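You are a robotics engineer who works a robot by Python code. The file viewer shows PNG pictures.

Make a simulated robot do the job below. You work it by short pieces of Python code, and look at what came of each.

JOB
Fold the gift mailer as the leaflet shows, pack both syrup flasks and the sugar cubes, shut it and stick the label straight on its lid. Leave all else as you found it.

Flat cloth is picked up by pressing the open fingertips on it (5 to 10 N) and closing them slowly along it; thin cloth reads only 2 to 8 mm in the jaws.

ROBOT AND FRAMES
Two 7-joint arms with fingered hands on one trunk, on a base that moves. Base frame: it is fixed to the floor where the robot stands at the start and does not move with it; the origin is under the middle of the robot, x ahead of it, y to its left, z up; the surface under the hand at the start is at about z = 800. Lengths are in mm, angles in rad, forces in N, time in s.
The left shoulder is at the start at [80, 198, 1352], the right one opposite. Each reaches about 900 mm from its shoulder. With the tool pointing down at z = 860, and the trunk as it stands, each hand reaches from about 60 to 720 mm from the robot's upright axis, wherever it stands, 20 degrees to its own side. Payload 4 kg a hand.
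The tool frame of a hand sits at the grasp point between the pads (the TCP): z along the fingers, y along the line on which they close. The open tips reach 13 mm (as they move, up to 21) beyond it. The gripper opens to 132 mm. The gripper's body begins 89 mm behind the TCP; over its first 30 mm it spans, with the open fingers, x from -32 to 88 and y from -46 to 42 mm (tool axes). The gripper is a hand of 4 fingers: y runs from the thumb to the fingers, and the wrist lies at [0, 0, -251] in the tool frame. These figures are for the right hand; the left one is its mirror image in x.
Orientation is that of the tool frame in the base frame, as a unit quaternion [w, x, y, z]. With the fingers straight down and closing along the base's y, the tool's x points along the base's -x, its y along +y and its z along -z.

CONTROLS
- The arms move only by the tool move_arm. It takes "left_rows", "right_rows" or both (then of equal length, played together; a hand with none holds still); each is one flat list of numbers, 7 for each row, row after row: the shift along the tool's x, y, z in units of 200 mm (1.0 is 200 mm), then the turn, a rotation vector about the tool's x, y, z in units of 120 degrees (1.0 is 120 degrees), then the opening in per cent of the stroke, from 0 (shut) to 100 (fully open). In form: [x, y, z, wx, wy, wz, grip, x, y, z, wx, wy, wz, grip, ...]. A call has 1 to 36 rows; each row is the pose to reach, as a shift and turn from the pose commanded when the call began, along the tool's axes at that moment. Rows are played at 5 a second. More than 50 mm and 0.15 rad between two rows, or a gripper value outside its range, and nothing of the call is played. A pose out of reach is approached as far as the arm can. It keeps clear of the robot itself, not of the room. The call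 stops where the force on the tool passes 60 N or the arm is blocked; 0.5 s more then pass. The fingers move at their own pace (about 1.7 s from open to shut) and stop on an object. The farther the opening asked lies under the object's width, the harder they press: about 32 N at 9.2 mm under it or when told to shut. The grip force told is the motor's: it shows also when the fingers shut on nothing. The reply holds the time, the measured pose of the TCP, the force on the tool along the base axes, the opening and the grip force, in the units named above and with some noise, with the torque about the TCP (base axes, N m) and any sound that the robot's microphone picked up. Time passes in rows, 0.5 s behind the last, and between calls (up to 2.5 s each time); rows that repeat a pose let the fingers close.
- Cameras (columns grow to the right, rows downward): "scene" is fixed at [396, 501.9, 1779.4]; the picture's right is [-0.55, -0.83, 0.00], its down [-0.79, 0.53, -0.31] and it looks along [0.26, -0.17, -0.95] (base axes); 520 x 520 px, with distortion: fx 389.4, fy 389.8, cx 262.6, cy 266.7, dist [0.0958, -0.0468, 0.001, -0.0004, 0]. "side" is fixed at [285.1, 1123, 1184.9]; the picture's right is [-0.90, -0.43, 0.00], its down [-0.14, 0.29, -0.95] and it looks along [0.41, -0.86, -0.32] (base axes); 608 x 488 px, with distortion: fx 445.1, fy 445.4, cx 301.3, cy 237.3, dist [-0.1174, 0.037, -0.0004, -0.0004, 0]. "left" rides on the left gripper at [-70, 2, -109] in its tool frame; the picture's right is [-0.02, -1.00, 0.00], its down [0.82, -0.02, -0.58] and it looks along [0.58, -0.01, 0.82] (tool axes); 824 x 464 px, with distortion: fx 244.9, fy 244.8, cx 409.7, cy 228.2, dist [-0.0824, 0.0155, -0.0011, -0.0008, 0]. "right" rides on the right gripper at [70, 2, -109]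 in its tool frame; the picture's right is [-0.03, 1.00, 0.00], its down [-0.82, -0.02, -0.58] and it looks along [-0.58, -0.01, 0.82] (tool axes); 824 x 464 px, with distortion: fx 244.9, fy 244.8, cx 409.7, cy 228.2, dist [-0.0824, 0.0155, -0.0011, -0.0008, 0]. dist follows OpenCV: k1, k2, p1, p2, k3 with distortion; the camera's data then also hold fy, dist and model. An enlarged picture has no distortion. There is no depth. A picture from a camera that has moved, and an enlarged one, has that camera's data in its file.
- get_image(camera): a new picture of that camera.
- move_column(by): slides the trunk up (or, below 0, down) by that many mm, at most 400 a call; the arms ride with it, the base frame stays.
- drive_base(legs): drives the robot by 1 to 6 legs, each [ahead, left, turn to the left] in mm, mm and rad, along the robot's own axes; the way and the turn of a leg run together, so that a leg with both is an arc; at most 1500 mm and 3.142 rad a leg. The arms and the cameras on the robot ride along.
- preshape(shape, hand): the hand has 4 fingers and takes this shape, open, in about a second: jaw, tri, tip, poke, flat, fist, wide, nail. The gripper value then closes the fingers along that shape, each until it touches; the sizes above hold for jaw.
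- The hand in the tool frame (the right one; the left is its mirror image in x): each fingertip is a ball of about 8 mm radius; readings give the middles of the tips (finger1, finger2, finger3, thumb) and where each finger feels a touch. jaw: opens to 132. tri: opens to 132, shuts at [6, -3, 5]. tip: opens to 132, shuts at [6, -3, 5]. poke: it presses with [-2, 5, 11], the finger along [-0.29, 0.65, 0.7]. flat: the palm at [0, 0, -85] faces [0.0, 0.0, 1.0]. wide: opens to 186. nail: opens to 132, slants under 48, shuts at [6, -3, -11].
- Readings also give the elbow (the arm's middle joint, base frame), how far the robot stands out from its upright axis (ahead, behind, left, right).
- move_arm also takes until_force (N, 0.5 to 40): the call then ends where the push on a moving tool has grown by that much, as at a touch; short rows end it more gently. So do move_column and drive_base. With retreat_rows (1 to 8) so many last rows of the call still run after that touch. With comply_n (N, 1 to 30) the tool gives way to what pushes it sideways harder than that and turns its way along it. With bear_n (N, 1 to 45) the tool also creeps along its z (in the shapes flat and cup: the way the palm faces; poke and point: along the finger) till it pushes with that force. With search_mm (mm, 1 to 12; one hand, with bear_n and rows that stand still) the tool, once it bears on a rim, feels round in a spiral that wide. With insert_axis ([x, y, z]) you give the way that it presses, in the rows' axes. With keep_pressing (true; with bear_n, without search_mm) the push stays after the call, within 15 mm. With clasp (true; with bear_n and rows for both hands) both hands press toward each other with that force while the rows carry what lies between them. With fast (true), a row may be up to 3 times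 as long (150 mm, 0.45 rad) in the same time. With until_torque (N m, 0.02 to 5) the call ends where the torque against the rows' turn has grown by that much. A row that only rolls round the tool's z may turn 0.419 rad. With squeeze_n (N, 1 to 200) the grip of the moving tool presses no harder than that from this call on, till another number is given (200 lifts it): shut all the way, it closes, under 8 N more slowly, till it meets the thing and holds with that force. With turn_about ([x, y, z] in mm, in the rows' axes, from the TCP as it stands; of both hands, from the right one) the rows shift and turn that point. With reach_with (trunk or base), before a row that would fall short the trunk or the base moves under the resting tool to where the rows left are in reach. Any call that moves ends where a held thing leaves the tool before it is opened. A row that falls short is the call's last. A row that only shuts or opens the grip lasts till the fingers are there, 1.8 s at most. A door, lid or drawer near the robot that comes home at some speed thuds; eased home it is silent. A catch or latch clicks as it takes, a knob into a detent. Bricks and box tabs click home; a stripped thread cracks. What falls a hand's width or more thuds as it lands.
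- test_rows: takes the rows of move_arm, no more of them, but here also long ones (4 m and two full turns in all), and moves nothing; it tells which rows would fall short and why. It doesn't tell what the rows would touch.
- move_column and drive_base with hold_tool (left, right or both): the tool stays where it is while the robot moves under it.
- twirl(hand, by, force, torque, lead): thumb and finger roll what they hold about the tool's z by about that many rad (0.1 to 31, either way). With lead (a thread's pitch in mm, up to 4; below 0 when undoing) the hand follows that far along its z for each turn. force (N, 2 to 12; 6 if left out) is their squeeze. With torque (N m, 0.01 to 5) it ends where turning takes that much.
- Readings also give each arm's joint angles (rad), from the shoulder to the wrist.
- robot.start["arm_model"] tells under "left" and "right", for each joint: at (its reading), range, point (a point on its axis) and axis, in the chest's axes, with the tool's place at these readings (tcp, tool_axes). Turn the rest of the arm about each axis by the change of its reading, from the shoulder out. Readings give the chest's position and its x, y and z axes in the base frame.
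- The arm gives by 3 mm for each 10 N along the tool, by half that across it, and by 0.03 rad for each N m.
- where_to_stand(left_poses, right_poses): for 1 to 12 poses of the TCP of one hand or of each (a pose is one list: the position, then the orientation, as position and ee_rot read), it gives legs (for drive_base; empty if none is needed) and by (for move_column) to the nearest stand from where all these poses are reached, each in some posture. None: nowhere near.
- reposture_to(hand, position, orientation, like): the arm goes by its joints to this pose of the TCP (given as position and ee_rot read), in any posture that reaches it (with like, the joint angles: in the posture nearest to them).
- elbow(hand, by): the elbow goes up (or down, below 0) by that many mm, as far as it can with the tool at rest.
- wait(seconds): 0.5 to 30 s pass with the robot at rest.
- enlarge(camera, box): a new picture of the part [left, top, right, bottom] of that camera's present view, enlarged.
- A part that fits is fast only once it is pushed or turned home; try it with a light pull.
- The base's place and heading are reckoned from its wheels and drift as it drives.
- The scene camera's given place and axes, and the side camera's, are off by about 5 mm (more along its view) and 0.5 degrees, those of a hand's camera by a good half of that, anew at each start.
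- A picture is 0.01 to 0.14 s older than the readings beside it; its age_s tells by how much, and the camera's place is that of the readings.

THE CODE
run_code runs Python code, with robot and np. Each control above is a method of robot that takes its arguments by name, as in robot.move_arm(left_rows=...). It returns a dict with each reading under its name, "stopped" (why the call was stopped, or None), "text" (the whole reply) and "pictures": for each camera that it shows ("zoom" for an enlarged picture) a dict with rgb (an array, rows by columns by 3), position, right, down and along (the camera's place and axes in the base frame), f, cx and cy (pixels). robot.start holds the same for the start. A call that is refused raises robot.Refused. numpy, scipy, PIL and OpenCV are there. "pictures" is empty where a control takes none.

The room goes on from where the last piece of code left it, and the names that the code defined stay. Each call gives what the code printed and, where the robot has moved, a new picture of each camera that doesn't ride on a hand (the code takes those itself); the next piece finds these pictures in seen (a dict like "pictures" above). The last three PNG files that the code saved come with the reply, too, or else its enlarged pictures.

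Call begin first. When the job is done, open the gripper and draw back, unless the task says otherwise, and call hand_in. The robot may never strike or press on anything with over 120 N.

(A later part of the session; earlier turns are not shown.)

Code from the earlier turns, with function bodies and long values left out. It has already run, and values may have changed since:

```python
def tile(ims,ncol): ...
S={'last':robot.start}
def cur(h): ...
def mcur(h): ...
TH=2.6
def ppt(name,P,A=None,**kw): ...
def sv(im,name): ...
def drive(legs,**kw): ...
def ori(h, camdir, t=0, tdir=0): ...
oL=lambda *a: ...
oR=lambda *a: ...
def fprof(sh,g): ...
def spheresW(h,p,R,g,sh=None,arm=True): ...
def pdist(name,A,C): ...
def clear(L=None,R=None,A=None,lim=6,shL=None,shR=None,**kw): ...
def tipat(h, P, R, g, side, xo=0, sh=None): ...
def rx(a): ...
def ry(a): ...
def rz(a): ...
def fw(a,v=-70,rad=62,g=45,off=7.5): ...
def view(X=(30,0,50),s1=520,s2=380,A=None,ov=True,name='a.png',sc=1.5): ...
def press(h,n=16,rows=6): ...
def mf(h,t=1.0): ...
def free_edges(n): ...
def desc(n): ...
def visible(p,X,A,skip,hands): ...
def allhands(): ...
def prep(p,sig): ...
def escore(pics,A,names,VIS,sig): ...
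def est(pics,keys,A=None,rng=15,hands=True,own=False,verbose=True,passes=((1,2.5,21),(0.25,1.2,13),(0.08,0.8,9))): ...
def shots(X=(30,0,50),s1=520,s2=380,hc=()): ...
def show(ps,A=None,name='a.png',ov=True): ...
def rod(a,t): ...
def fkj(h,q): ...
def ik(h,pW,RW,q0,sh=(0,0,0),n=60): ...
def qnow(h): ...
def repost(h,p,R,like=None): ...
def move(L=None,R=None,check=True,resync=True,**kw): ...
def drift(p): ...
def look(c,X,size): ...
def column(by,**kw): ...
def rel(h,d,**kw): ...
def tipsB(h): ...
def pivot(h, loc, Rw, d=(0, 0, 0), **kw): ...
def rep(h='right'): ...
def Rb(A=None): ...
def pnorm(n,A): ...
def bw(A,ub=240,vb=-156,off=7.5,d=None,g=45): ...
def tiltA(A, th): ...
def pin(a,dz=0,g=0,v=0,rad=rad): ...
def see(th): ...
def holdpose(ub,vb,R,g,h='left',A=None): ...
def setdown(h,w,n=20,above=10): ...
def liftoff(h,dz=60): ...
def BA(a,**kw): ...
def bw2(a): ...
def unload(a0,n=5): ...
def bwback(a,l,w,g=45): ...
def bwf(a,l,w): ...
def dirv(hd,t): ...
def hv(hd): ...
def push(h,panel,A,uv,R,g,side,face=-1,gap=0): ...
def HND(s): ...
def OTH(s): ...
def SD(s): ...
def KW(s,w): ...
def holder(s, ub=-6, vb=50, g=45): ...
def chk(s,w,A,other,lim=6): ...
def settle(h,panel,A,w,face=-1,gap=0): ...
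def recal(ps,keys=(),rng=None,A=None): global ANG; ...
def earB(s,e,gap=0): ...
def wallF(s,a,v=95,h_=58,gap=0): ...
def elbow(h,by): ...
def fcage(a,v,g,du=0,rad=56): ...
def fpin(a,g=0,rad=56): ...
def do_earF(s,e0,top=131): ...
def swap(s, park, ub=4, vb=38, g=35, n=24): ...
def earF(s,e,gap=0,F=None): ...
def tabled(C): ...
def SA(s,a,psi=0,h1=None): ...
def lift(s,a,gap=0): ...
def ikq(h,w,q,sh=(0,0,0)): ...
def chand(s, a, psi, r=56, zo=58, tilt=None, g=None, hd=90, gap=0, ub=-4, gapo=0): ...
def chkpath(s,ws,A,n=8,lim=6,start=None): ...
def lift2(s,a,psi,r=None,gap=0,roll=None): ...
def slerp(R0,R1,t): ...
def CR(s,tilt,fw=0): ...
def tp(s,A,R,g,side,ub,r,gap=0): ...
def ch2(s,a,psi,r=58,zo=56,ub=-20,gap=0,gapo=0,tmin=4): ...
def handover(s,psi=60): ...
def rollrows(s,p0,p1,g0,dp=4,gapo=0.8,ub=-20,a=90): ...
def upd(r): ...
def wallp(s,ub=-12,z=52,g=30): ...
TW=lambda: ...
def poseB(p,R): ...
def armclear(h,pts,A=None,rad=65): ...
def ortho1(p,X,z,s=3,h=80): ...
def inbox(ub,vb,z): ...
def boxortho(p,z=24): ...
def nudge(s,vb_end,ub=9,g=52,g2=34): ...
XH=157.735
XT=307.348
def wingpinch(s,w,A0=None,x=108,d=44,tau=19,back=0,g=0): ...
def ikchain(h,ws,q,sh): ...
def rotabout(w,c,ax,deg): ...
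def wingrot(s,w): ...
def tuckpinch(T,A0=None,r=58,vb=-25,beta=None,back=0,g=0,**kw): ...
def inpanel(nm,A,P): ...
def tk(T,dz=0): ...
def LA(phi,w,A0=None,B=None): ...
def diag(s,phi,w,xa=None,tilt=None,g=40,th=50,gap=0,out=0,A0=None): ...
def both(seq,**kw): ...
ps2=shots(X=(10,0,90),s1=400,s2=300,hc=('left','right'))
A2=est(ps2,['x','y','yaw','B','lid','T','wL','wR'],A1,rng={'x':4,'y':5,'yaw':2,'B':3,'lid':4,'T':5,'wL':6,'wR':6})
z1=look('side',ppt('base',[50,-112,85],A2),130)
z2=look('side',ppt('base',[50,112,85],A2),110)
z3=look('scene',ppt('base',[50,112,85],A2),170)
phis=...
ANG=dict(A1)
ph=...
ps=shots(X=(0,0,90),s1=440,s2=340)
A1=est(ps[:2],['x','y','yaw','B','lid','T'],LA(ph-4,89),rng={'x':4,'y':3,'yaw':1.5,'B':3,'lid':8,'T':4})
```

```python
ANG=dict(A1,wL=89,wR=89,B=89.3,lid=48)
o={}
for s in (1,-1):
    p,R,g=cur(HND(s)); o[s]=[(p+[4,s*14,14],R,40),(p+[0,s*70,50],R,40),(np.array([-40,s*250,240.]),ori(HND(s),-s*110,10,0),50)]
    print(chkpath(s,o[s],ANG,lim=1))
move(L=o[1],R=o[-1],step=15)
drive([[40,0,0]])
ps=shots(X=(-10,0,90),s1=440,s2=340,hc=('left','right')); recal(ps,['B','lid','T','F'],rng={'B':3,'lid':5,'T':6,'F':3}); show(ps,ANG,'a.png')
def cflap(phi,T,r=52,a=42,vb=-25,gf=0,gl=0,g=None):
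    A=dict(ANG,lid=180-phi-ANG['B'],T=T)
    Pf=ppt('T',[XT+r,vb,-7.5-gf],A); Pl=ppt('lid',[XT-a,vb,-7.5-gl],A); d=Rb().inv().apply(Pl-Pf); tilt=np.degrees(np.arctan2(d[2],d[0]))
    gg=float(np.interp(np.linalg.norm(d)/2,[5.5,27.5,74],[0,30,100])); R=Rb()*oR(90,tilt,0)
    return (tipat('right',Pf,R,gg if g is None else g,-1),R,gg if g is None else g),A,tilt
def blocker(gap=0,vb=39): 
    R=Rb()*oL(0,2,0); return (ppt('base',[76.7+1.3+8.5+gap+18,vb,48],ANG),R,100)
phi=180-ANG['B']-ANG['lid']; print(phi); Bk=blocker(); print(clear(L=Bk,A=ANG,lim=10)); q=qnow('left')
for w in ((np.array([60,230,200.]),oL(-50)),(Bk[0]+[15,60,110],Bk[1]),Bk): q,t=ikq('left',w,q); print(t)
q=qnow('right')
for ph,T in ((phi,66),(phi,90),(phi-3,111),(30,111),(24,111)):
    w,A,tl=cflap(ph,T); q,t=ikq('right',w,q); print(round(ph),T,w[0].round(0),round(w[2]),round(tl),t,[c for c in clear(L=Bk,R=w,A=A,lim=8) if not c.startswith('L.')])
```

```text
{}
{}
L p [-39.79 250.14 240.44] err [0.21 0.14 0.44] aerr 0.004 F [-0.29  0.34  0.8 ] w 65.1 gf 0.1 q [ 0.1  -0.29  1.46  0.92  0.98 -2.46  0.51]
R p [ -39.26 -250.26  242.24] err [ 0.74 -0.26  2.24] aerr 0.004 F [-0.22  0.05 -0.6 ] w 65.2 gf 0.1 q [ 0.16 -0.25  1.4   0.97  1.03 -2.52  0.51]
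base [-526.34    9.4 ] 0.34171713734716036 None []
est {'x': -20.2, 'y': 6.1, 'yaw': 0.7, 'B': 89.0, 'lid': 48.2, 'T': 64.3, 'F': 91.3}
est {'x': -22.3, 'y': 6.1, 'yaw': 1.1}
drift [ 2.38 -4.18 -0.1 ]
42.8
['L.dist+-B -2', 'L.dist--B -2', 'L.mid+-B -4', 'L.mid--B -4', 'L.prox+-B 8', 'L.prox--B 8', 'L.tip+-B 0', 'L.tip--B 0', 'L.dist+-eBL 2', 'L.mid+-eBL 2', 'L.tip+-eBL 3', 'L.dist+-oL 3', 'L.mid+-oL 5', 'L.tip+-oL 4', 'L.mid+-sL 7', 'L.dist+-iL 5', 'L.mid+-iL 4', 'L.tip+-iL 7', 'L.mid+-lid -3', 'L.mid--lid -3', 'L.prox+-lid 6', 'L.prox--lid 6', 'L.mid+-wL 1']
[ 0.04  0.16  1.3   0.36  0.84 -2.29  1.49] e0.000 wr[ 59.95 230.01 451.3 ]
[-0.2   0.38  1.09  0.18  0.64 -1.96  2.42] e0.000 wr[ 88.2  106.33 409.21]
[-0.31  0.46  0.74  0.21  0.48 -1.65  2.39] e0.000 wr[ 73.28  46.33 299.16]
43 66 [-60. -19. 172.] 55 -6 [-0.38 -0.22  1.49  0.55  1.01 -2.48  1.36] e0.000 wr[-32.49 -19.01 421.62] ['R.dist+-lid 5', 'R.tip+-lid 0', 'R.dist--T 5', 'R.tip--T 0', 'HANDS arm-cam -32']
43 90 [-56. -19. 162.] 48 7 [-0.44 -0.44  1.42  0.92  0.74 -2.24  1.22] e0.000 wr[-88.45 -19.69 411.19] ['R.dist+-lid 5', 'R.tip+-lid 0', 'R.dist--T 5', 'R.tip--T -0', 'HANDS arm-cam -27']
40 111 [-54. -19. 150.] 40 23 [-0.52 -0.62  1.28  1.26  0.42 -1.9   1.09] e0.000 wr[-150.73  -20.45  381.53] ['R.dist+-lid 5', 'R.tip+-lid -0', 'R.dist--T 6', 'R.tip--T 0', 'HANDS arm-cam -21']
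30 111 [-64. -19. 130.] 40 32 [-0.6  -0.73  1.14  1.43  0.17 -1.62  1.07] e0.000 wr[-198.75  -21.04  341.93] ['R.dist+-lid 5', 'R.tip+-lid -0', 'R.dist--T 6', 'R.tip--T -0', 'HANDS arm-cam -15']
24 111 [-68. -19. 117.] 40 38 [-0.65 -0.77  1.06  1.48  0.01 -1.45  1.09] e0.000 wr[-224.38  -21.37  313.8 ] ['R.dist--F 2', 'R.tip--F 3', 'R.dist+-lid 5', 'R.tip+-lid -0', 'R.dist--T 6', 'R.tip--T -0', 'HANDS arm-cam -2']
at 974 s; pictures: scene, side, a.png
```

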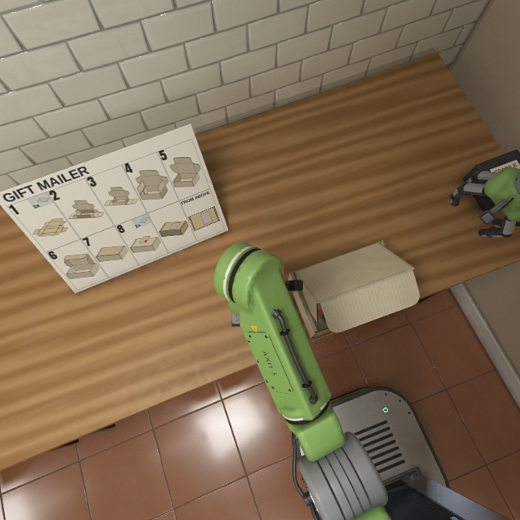

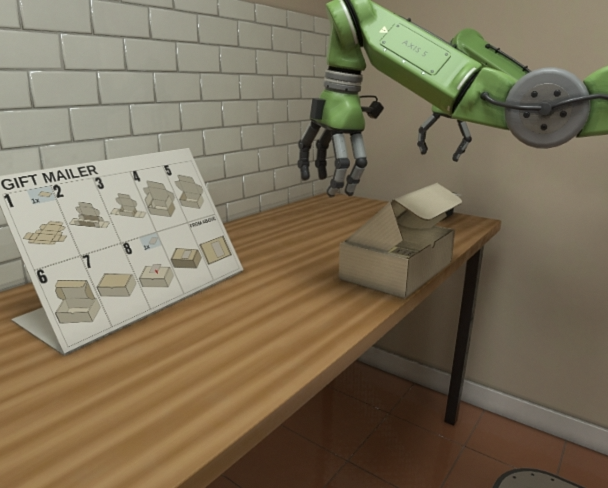

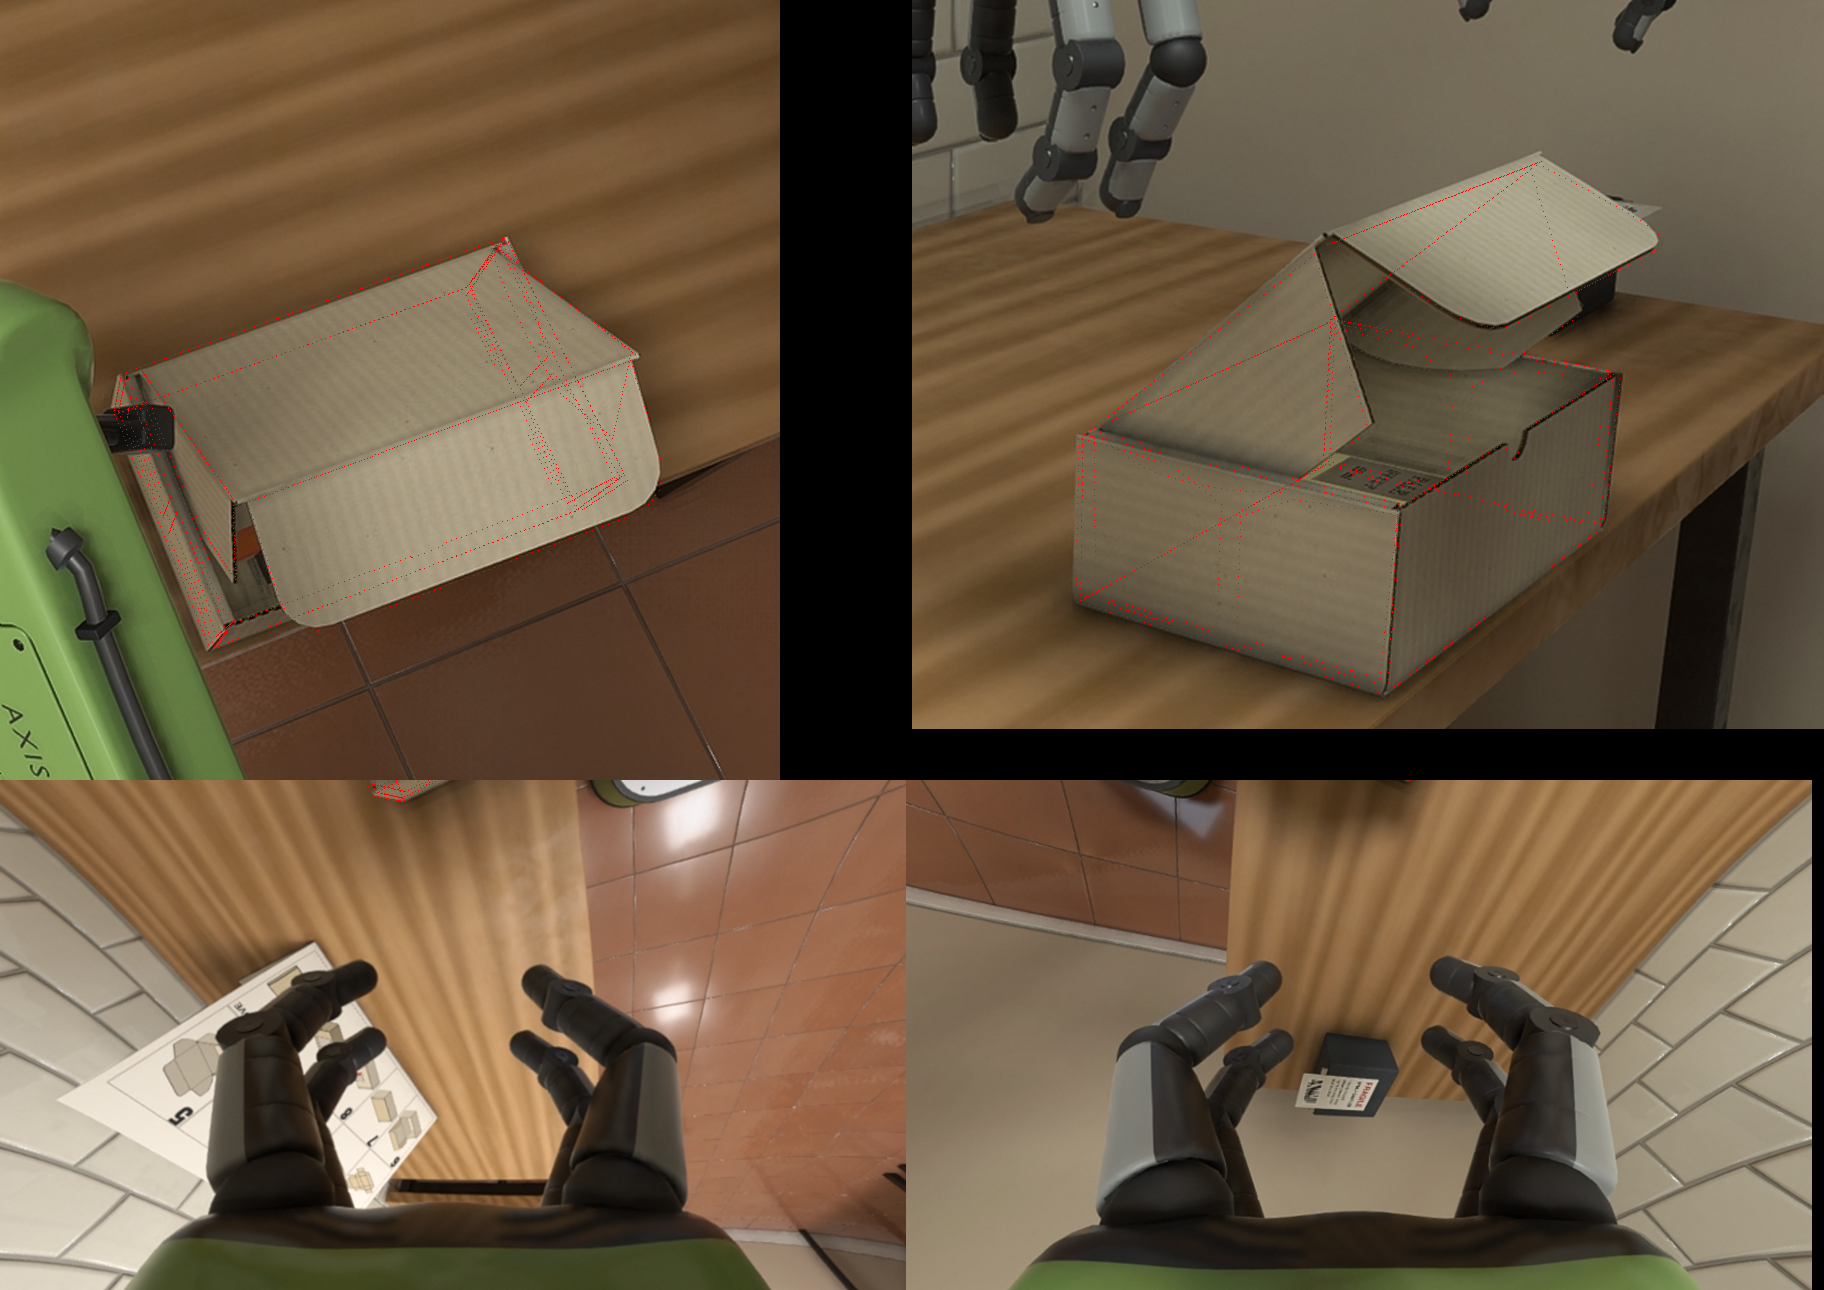

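```python
def cflap(phi,T,r=52,a=38,vb=-42,gf=0,gl=0,g=None):
    A=dict(ANG,lid=180-phi-ANG['B'],T=T)
    Pf=ppt('T',[XT+r,vb,-7.5-gf],A); Pl=ppt('lid',[XT-a,vb,-7.5-gl],A); d=Rb().inv().apply(Pl-Pf); tilt=np.degrees(np.arctan2(d[2],d[0]))
    gg=float(np.interp(np.linalg.norm(d)/2,[5.5,27.5,74],[0,30,100])); R=Rb()*oR(270,tilt,0)
    return (tipat('right',Pf,R,gg if g is None else g,1),R,gg if g is None else g),A,tilt
def blocker(gap=0,vb=25):
    R=Rb()*rx(-12)*oL(0,-4,0); return (ppt('base',[76.7+1.3+9+gap+18,vb,42],ANG),R,100)
Bk=blocker(); print(Bk[0],Bk[1].apply([0,0,1]),clear(L=Bk,A=ANG,lim=3))
wsL=[(np.array([60,240,220.]),oL(-50),100),(Bk[0]+[18,110,90],Bk[1],100),(Bk[0]+[18,10,50],Bk[1],100),(Bk[0]+[12,0,0],Bk[1],100)]
print(chkpath(1,wsL,ANG,lim=10))
q=qnow('right'); wsR=[(np.array([-50,-250,240.]),oR(190),60),(np.array([-60,-150,235.]),oR(262),66),(cflap(phi,65,gf=8,gl=8)[0][0]+[0,0,45],*cflap(phi,65,gf=8,gl=8)[0][1:])]
for w in wsR: q,t=ikq('right',w,q); print(t)
for ph,T in ((phi,65),(phi,90),(phi-3,111),(30,111),(24,111)):
    w,A,tl=cflap(ph,T); q,t=ikq('right',w,q); print(round(ph),T,w[0].round(0),round(w[2]),round(tl),t,[c for c in clear(L=Bk,R=w,A=A,lim=4) if not c.startswith('L.')])
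```

```text
[82.79 32.4  42.  ] [-0.07 -0.21 -0.98] ['L.dist+-B 0', 'L.dist--B -0', 'L.mid+-B 0', 'L.mid--B -0', 'L.prox+-B 1', 'L.tip+-B 1', 'L.tip--B 0', 'L.mid--lid 0', 'L.prox+-lid 1']
{}
[ 0.17 -0.38  1.6   0.84  1.28 -2.84 -0.63] e0.000 wr[ -50.07 -249.89  491.39]
[-0.09 -0.45  1.61  0.91  1.3  -2.86 -1.61] e0.000 wr[ -60.02 -149.82  486.33]
[-0.35 -0.22  1.56  0.63  1.31 -2.84 -1.51] e0.000 wr[-35.16 -35.92 475.32]
43 65 [-61. -36. 174.] 53 -5 [-0.35 -0.21  1.29  0.86  1.2  -2.72 -1.61] e0.000 wr[-38.43 -35.96 423.98] ['R.tip--lid 0', 'R.tip+-T 0']
43 90 [-58. -36. 163.] 46 10 [-0.41 -0.31  1.03  1.36  0.88 -2.46 -1.81] e0.000 wr[-99.92 -36.7  411.04] ['R.tip--lid 0', 'R.tip+-T -0']
40 111 [-56. -36. 151.] 39 26 [-0.49 -0.4   0.76  1.72  0.48 -2.05 -2.03] e0.000 wr[-164.58  -37.48  377.19] ['R.tip--lid -0', 'R.tip+-T 0']
30 111 [-66. -36. 131.] 39 35 [-0.57 -0.49  0.6   1.86  0.2  -1.72 -2.1 ] e0.001 wr[-211.69  -38.16  335.22] ['R.tip--lid -0', 'R.tip+-T -0']
24 111 [-70. -36. 118.] 39 41 [-0.62 -0.53  0.52  1.89  0.03 -1.52 -2.08] e0.000 wr[-236.52  -38.37  305.8 ] ['R.dist+-F 2', 'R.tip+-F 3', 'R.tip--lid 0', 'R.tip+-T -0']
at 974 s; pictures: none, as the robot has not moved
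```

```python
move(L=wsL,step=20)
Bk=blocker(0.8); move(L=[Bk],step=3)
w,A,tl=cflap(phi,65,a=28,gf=10,gl=10)
wsR=[(np.array([-45,-260,200.]),oR(190,8,0),60),(np.array([w[0][0],-230,w[0][2]+8]),oR(265,3,0),w[2]),(w[0]+[0,-80,4],w[1],w[2]),w]
print(tl,chkpath(-1,wsR,ANG,lim=7)); move(R=wsR,step=15)
ps=shots(X=(-20,0,90),s1=440,s2=340,hc=('left','right')); A1=est(ps,['x','y','yaw','B','lid','T'],ANG,rng={'x':4,'y':3,'yaw':1.5,'B':3,'lid':4,'T':5}); show(ps,A1,'a.png')
```

```text
L p [92.59 32.23 46.74] err [-2.2  -0.17  4.74] aerr 0.009 F [-0.34  0.95  0.1 ] w 132.2 gf 0.0 q [-0.22  0.67  0.52  0.2   0.73 -1.68  2.26]
L p [84.02 31.84 41.34] err [ 0.44 -0.57 -0.66] aerr 0.009 F [1.19 0.19 0.4 ] w 132.2 gf 0.2 q [-0.23  0.59  0.57  0.26  0.75 -1.72  2.29]
-1.9325493390985817 {}
R p [-63.3  -36.1  184.24] err [ 0.53  0.3  -1.11] aerr 0.008 F [0.24 1.09 0.3 ] w 73.8 gf 0.1 q [-0.36 -0.3   1.44  0.82  1.08 -2.62 -1.7 ]
est {'x': -22.4, 'y': 7.9, 'yaw': 1.2, 'B': 88.9, 'lid': 48.2, 'T': 64.2}
at 989 s; pictures: scene, side, a.png
```

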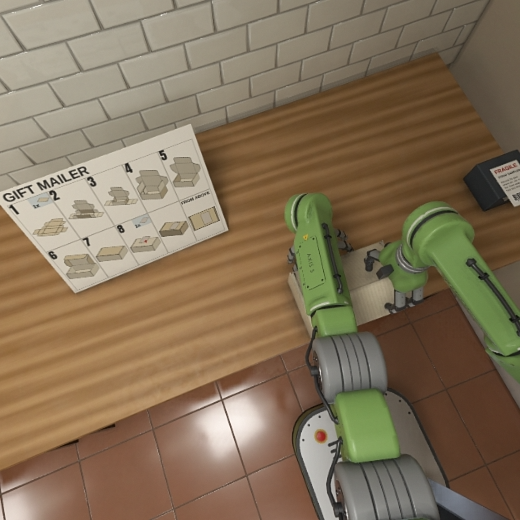

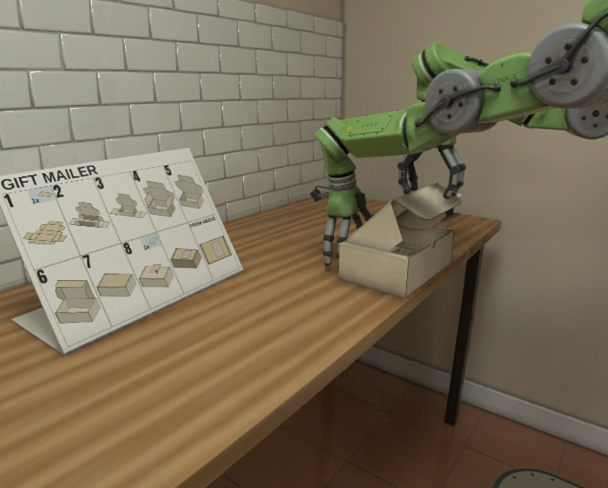

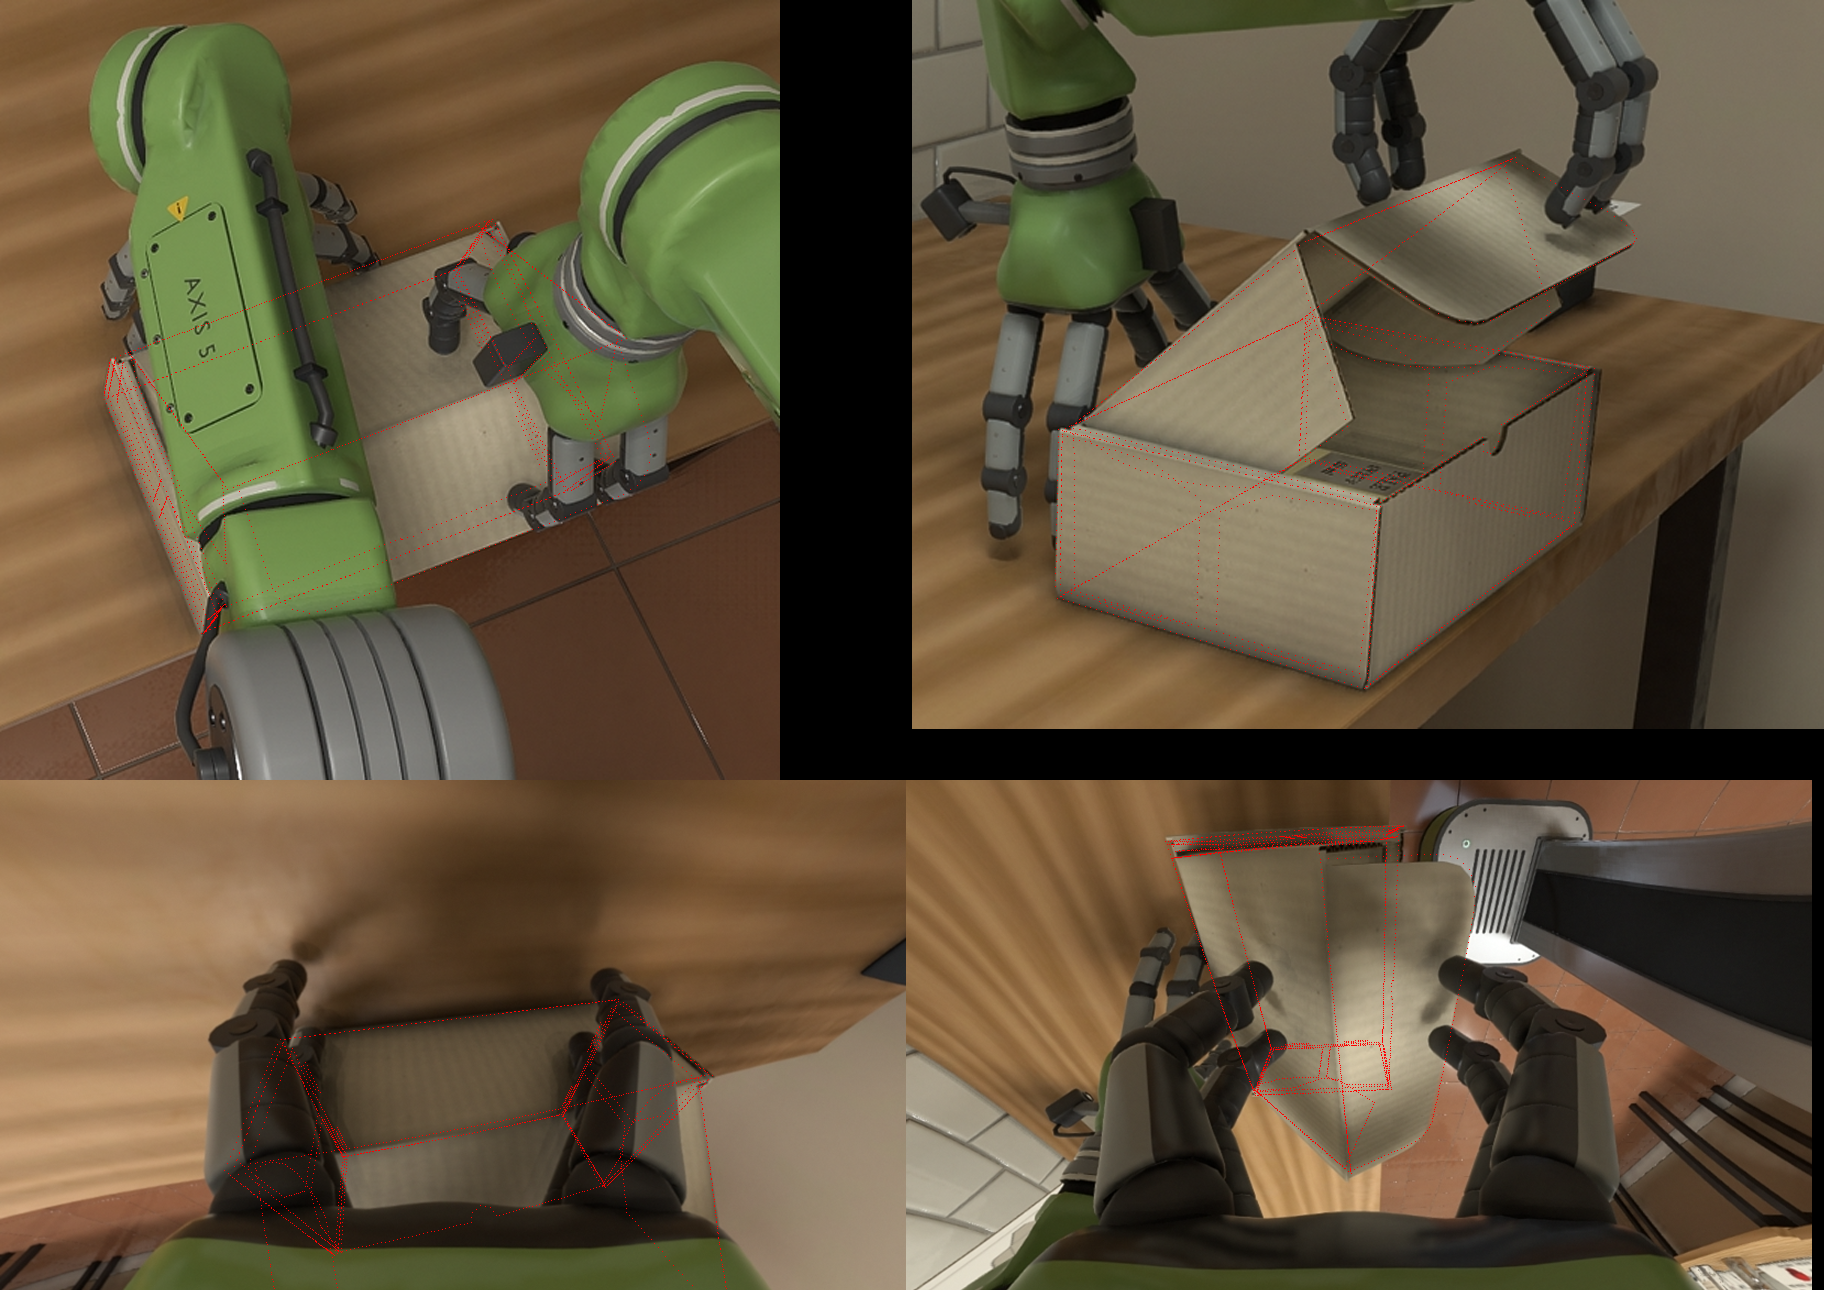

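```python
ANG=dict(A1)
from scipy.optimize import brentq
def cfl(phi,T,g=45,**kw):
    a=brentq(lambda a:cflap(phi,T,a=a,**kw)[0][2]-g,2,90); w,A,tl=cflap(phi,T,a=a,**kw); return (w[0],w[1],g)
move(R=[cflap(phi,65,a=26,gf=4,gl=4,g=cur('right')[2])[0]],step=5)
move(R=[cfl(phi,65,gf=1,gl=2)],step=5,hold=2)
move(R=[cfl(np.interp(T,[65,110],[phi,40]),T,gl=1.5) for T in range(69,111,4)],step=3,ang=0.05,resync=False); print(mf('right'),mf('left'),S['last'].get('left_touch'),S['last'].get('right_touch'))
ps=shots(X=(-40,0,90),s1=440,s2=340,hc=('right',)); A1=est(ps,['x','y','yaw','B','lid','T'],dict(ANG,T=105,lid=51),rng={'x':4,'y':3,'yaw':1.5,'B':3,'lid':6,'T':9}); show(ps,A1,'a.png')
def tipinfo(A):
    tip=ppt('T',[XT+75,0,0],A); top=ppt('F',[-157.735,0,TH],A); hg=ppt('lid',[XH,0,TH/2],A); print('phi %.1f tip'%(180-A['B']-A['lid']),tip.round(1),'wall top',top.round(1),'radial margin %.1f'%(np.linalg.norm(top-hg)-np.linalg.norm(tip-hg)))
tipinfo(A1)
```

```text
R p [-61.46 -34.81 181.84] err [0.22 0.14 0.81] aerr 0.005 F [0.92 0.02 0.4 ] w 73.8 gf 0.1 q [-0.37 -0.31  1.4   0.88  1.05 -2.58 -1.73]
R p [-68.13 -36.58 180.44] err [-0.38 -1.51 -0.1 ] aerr 0.003 F [ 1.04 -0.05  0.1 ] w 59.6 gf 0.1 q [-0.39 -0.38  1.38  1.    0.99 -2.53 -1.76]
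R p [-49.84 -35.11 149.04] err [ 0.3  -0.4   0.38] aerr 0.006 F [-2.67 -1.7   2.  ] w 59.5 gf 0.1 q [-0.43 -0.43  1.11  1.32  0.63 -2.16 -2.  ]
[-1.88 -1.26  2.53] [0.8  0.47 0.03] [None, None, [25.9, -74.0, 4.5], None] [[17.5, 32.0, 8.3], [-18.1, 33.2, 10.0], [-18.5, -32.0, 9.5], None]
est {'x': -20.6, 'y': 7.7, 'yaw': 1.3, 'B': 87.7, 'lid': 51.2, 'T': 99.1}
phi 41.1 tip [-94.2   6.1 117.7] wall top [-94.2   6.1  82.3] radial margin -4.1
at 998 s; pictures: scene, side, a.png
```

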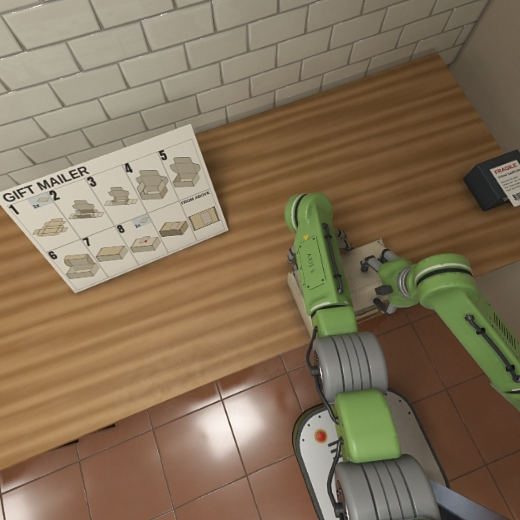

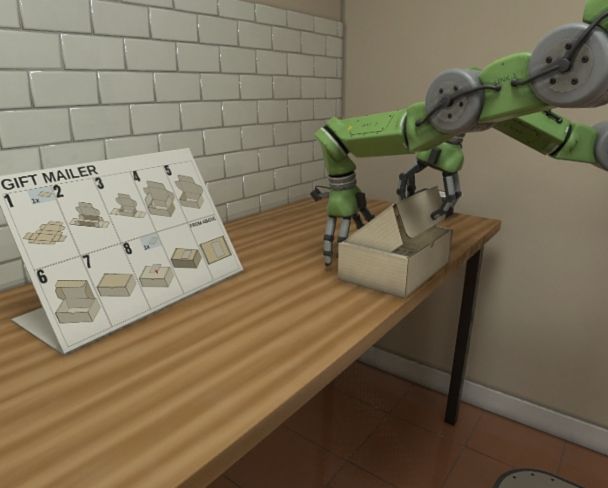

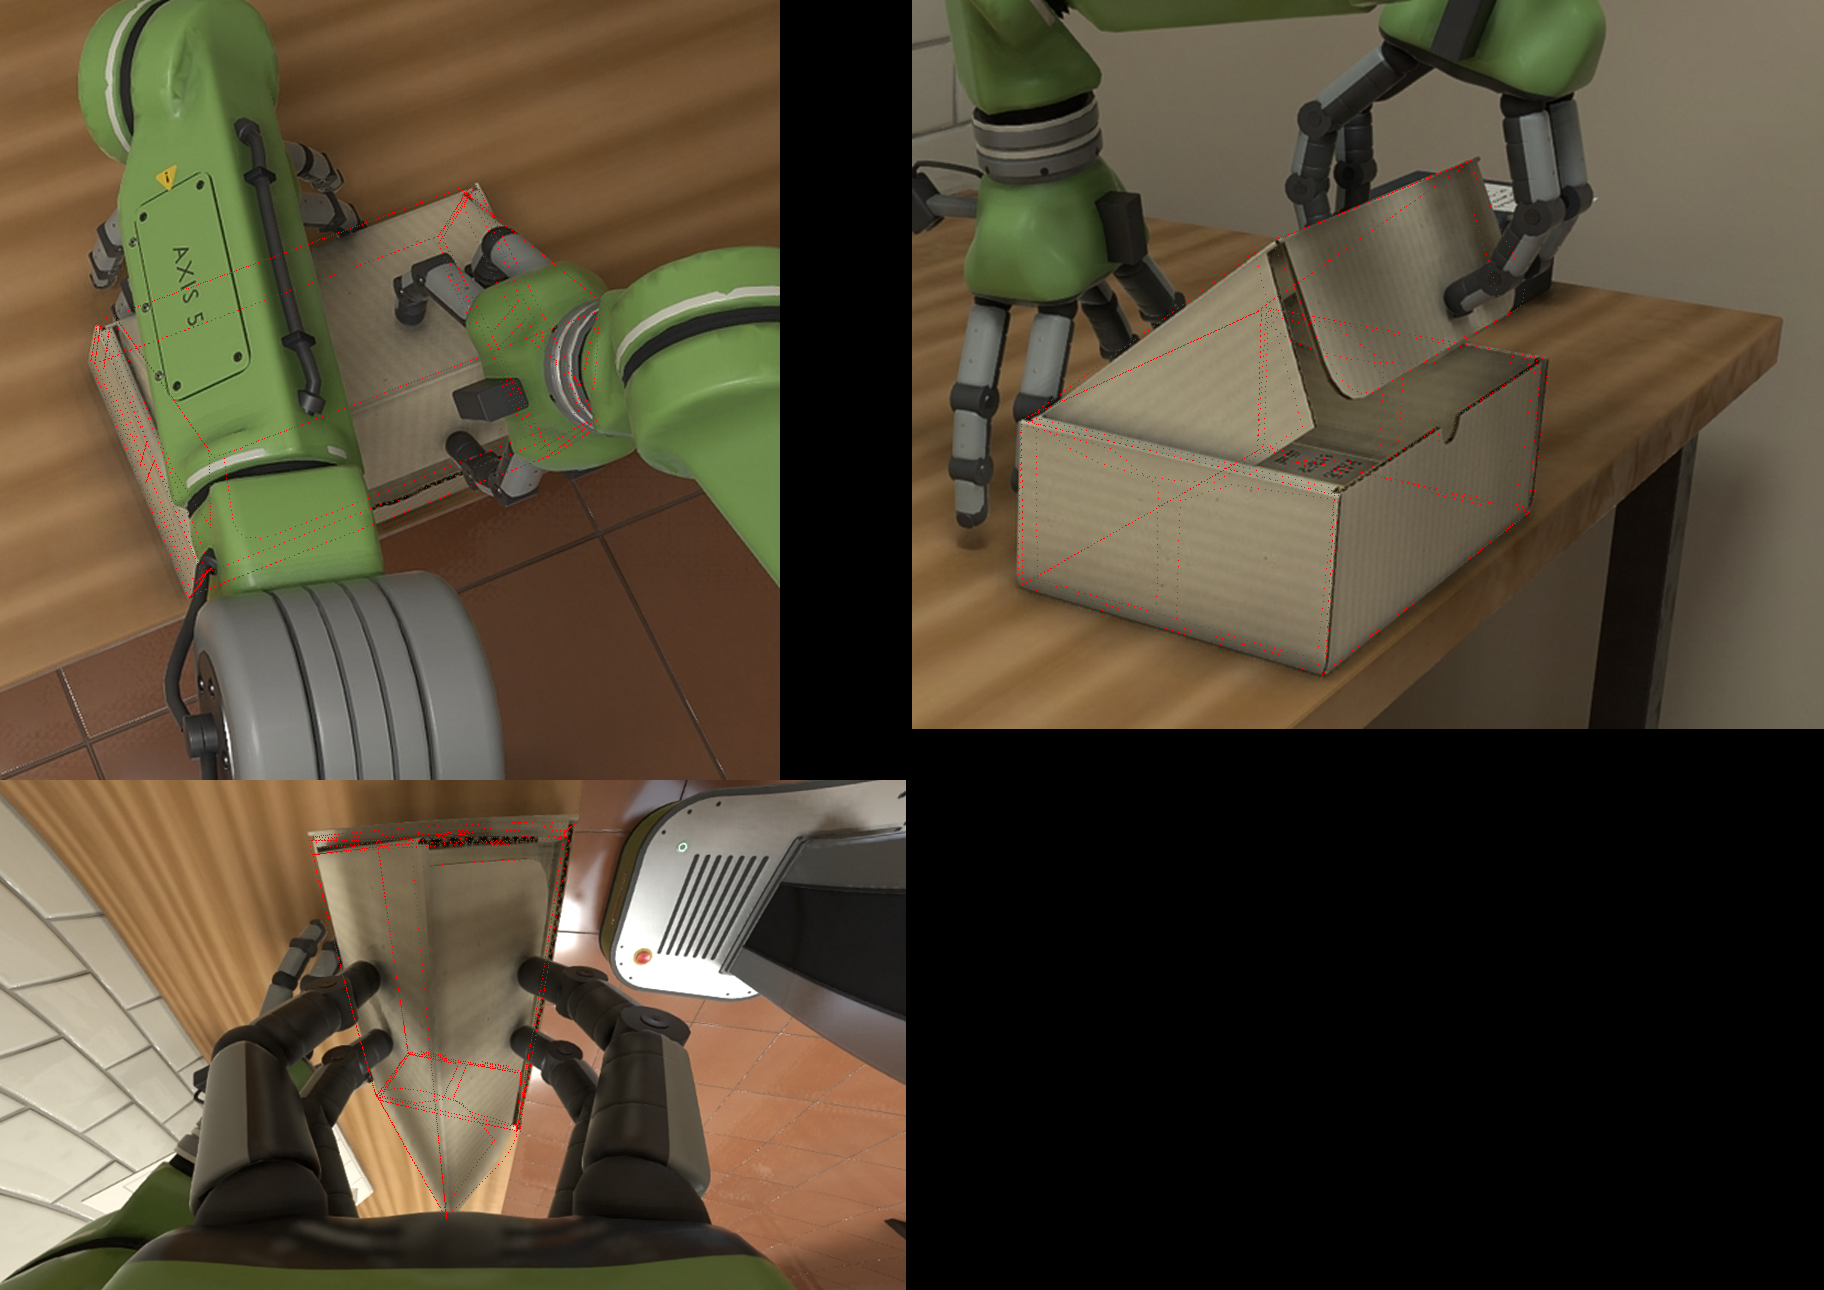

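```python
ANG=dict(A1)
p,R,g=cur('right'); hs,zt=fprof('jaw',g)[2]
tf=inpanel('T',ANG,p+R.apply([0,hs,zt]))-[XT,0,0]; tl_=inpanel('lid',ANG,p+R.apply([0,-hs,zt]))-[XT,0,0]; print(tf,tl_)
GF=-tf[2]-7.5; GL=-tl_[2]-7.5; print(GF,GL)
seq=[(40.5,102),(39.5,104),(38,106),(36,107.5),(34,108.5),(32.5,109)]
move(R=[cfl(p_,T,gf=GF,gl=min(GL,0)-0.5,r=tf[0]) for p_,T in seq],step=2,ang=0.04,resync=False); print(mf('right'),mf('left'))
ps=shots(X=(-50,0,85),s1=380,s2=280,hc=('right',)); A1=est(ps,['x','y','yaw','B','F','lid','T'],dict(ANG,T=108,lid=59),rng={'x':3,'y':3,'yaw':1.5,'B':3,'F':2,'lid':5,'T':7}); show(ps,A1,'a.png'); tipinfo(A1)
```

```text
[ 57.2  -41.69  -0.92] [-47.3  -41.8   -4.93]
-6.583937357019711 -2.5718917727114983
R p [-50.11 -35.28 126.04] err [-1.73 -0.35  0.04] aerr 0.007 F [-1.41  0.27  2.2 ] w 59.8 gf 0.1 q [-0.45 -0.47  1.01  1.41  0.48 -1.97 -2.09]
[-1.94  0.1   2.66] [ 0.73  0.26 -0.06]
est {'x': -20.3, 'y': 8.4, 'yaw': 1.8, 'B': 91.5, 'F': 89.4, 'lid': 62.0, 'T': 105.0}
phi 26.6 tip [-95.8   6.   76. ] wall top [-96.6   6.   82.3] radial margin 0.7
at 1003 s; pictures: scene, side, a.png
```

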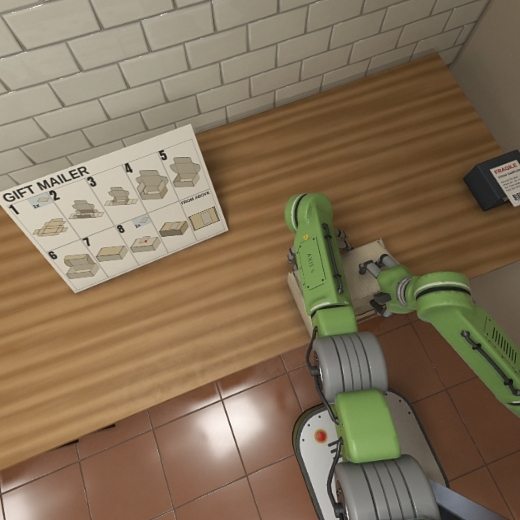

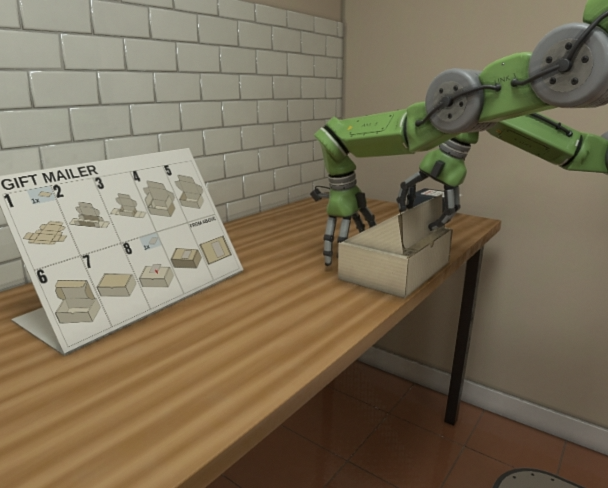

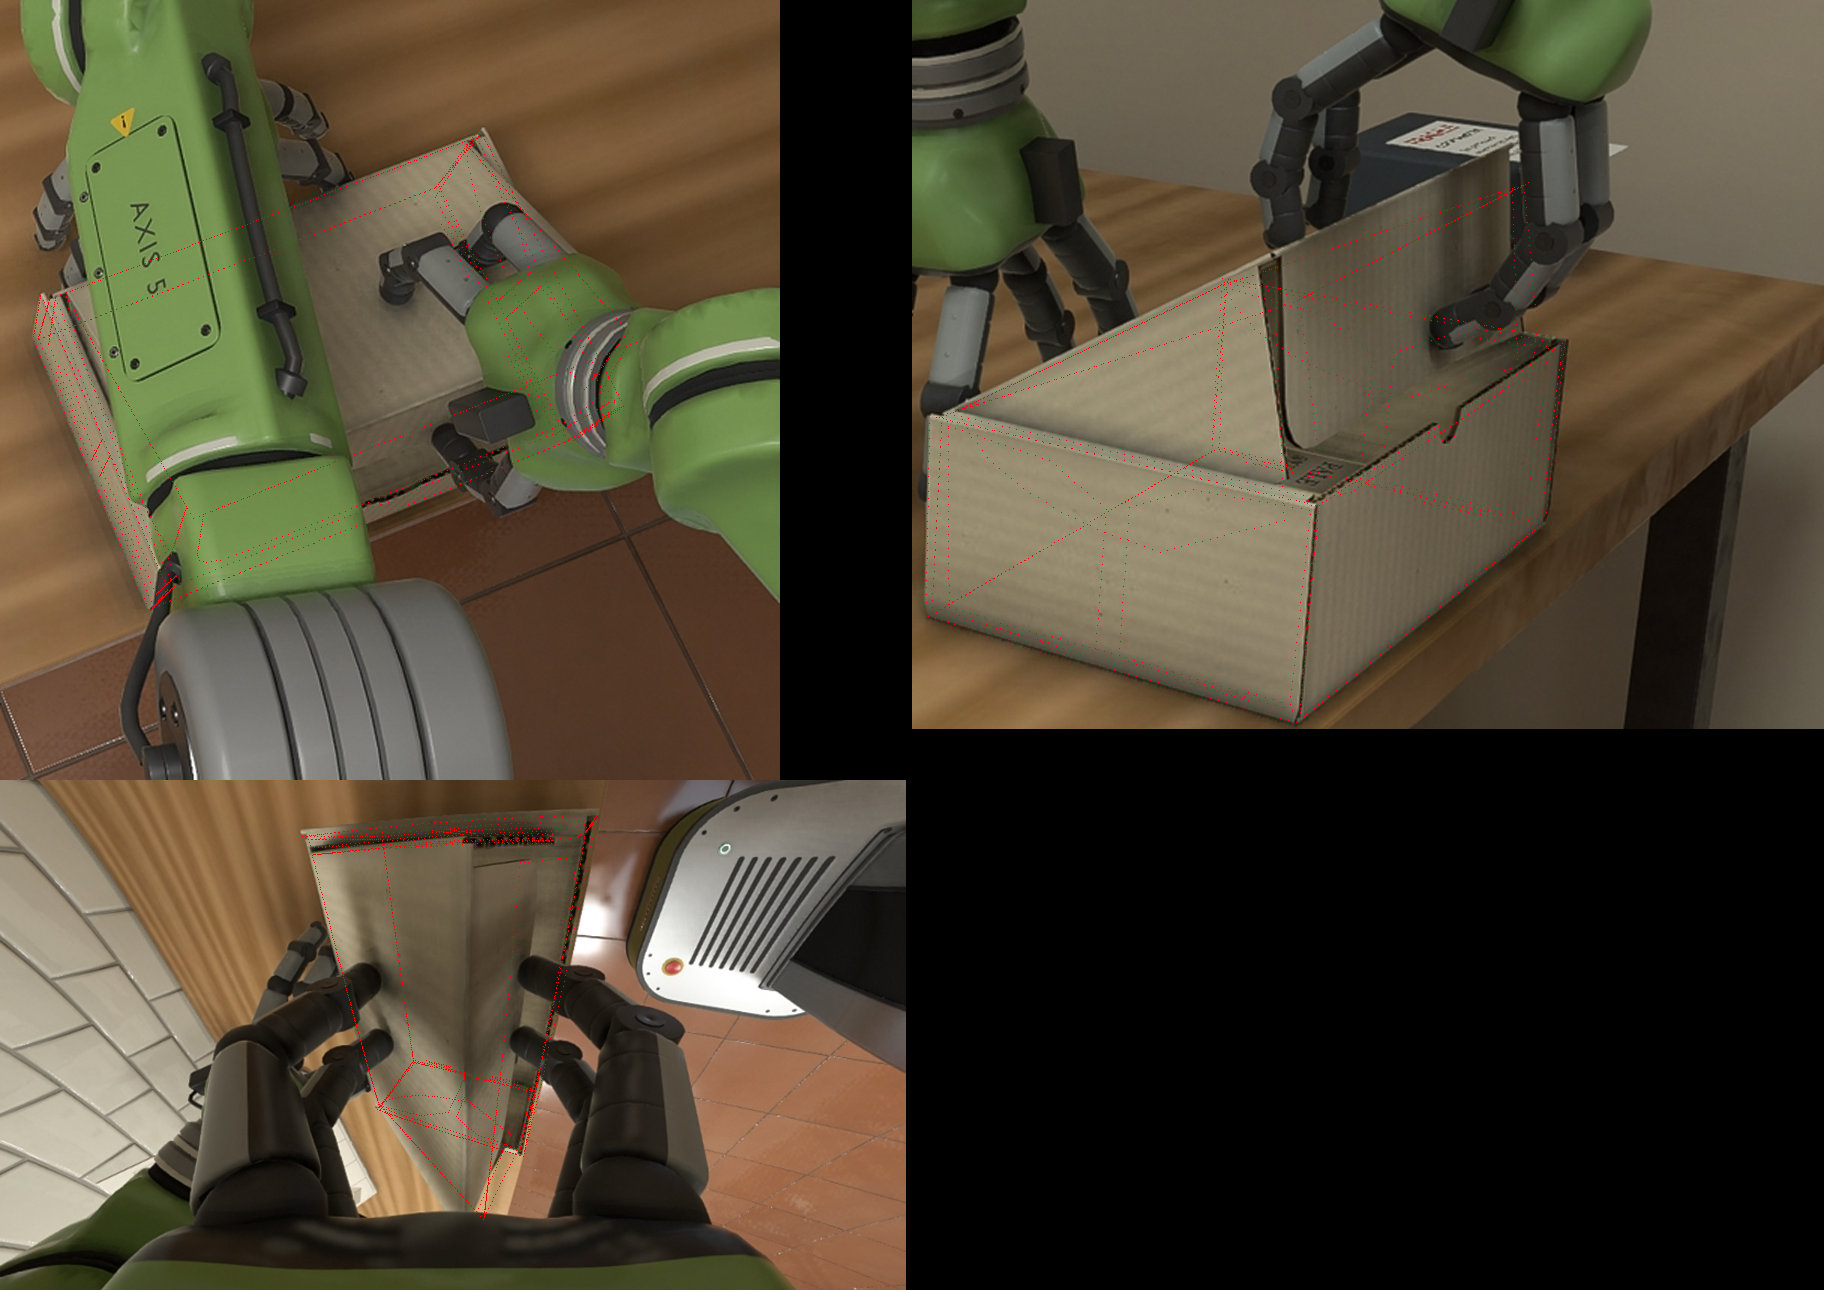

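```python
A0=dict(ANG,T=115,lid=57.5,F=91,B=88.5)
A1=est(ps[:2],['lid','T'],A0,rng={'lid':3,'T':7}); A1=est(ps,['x','y','yaw','B','F','lid','T'],A1,rng={'x':2,'y':2,'yaw':1,'B':1.5,'F':1.5,'lid':2,'T':3}); show(ps,A1,'a.png'); tipinfo(A1)
p,R,g=cur('right'); print(inpanel('T',A1,p+R.apply([0,hs,zt]))-[XT,0,0],inpanel('lid',A1,p+R.apply([0,-hs,zt]))-[XT,0,0])
```

```text
est {'lid': 59.8, 'T': 114.8}
est {'x': -20.2, 'y': 8.7, 'yaw': 1.6, 'B': 88.5, 'F': 89.3, 'lid': 59.6, 'T': 114.8}
phi 31.9 tip [-79.    7.1  87. ] wall top [-96.5   6.6  82.3] radial margin 17.5
[ 55.04 -42.66  -6.09] [-61.2  -43.01  -5.66]
at 1003 s; pictures: a.png
```

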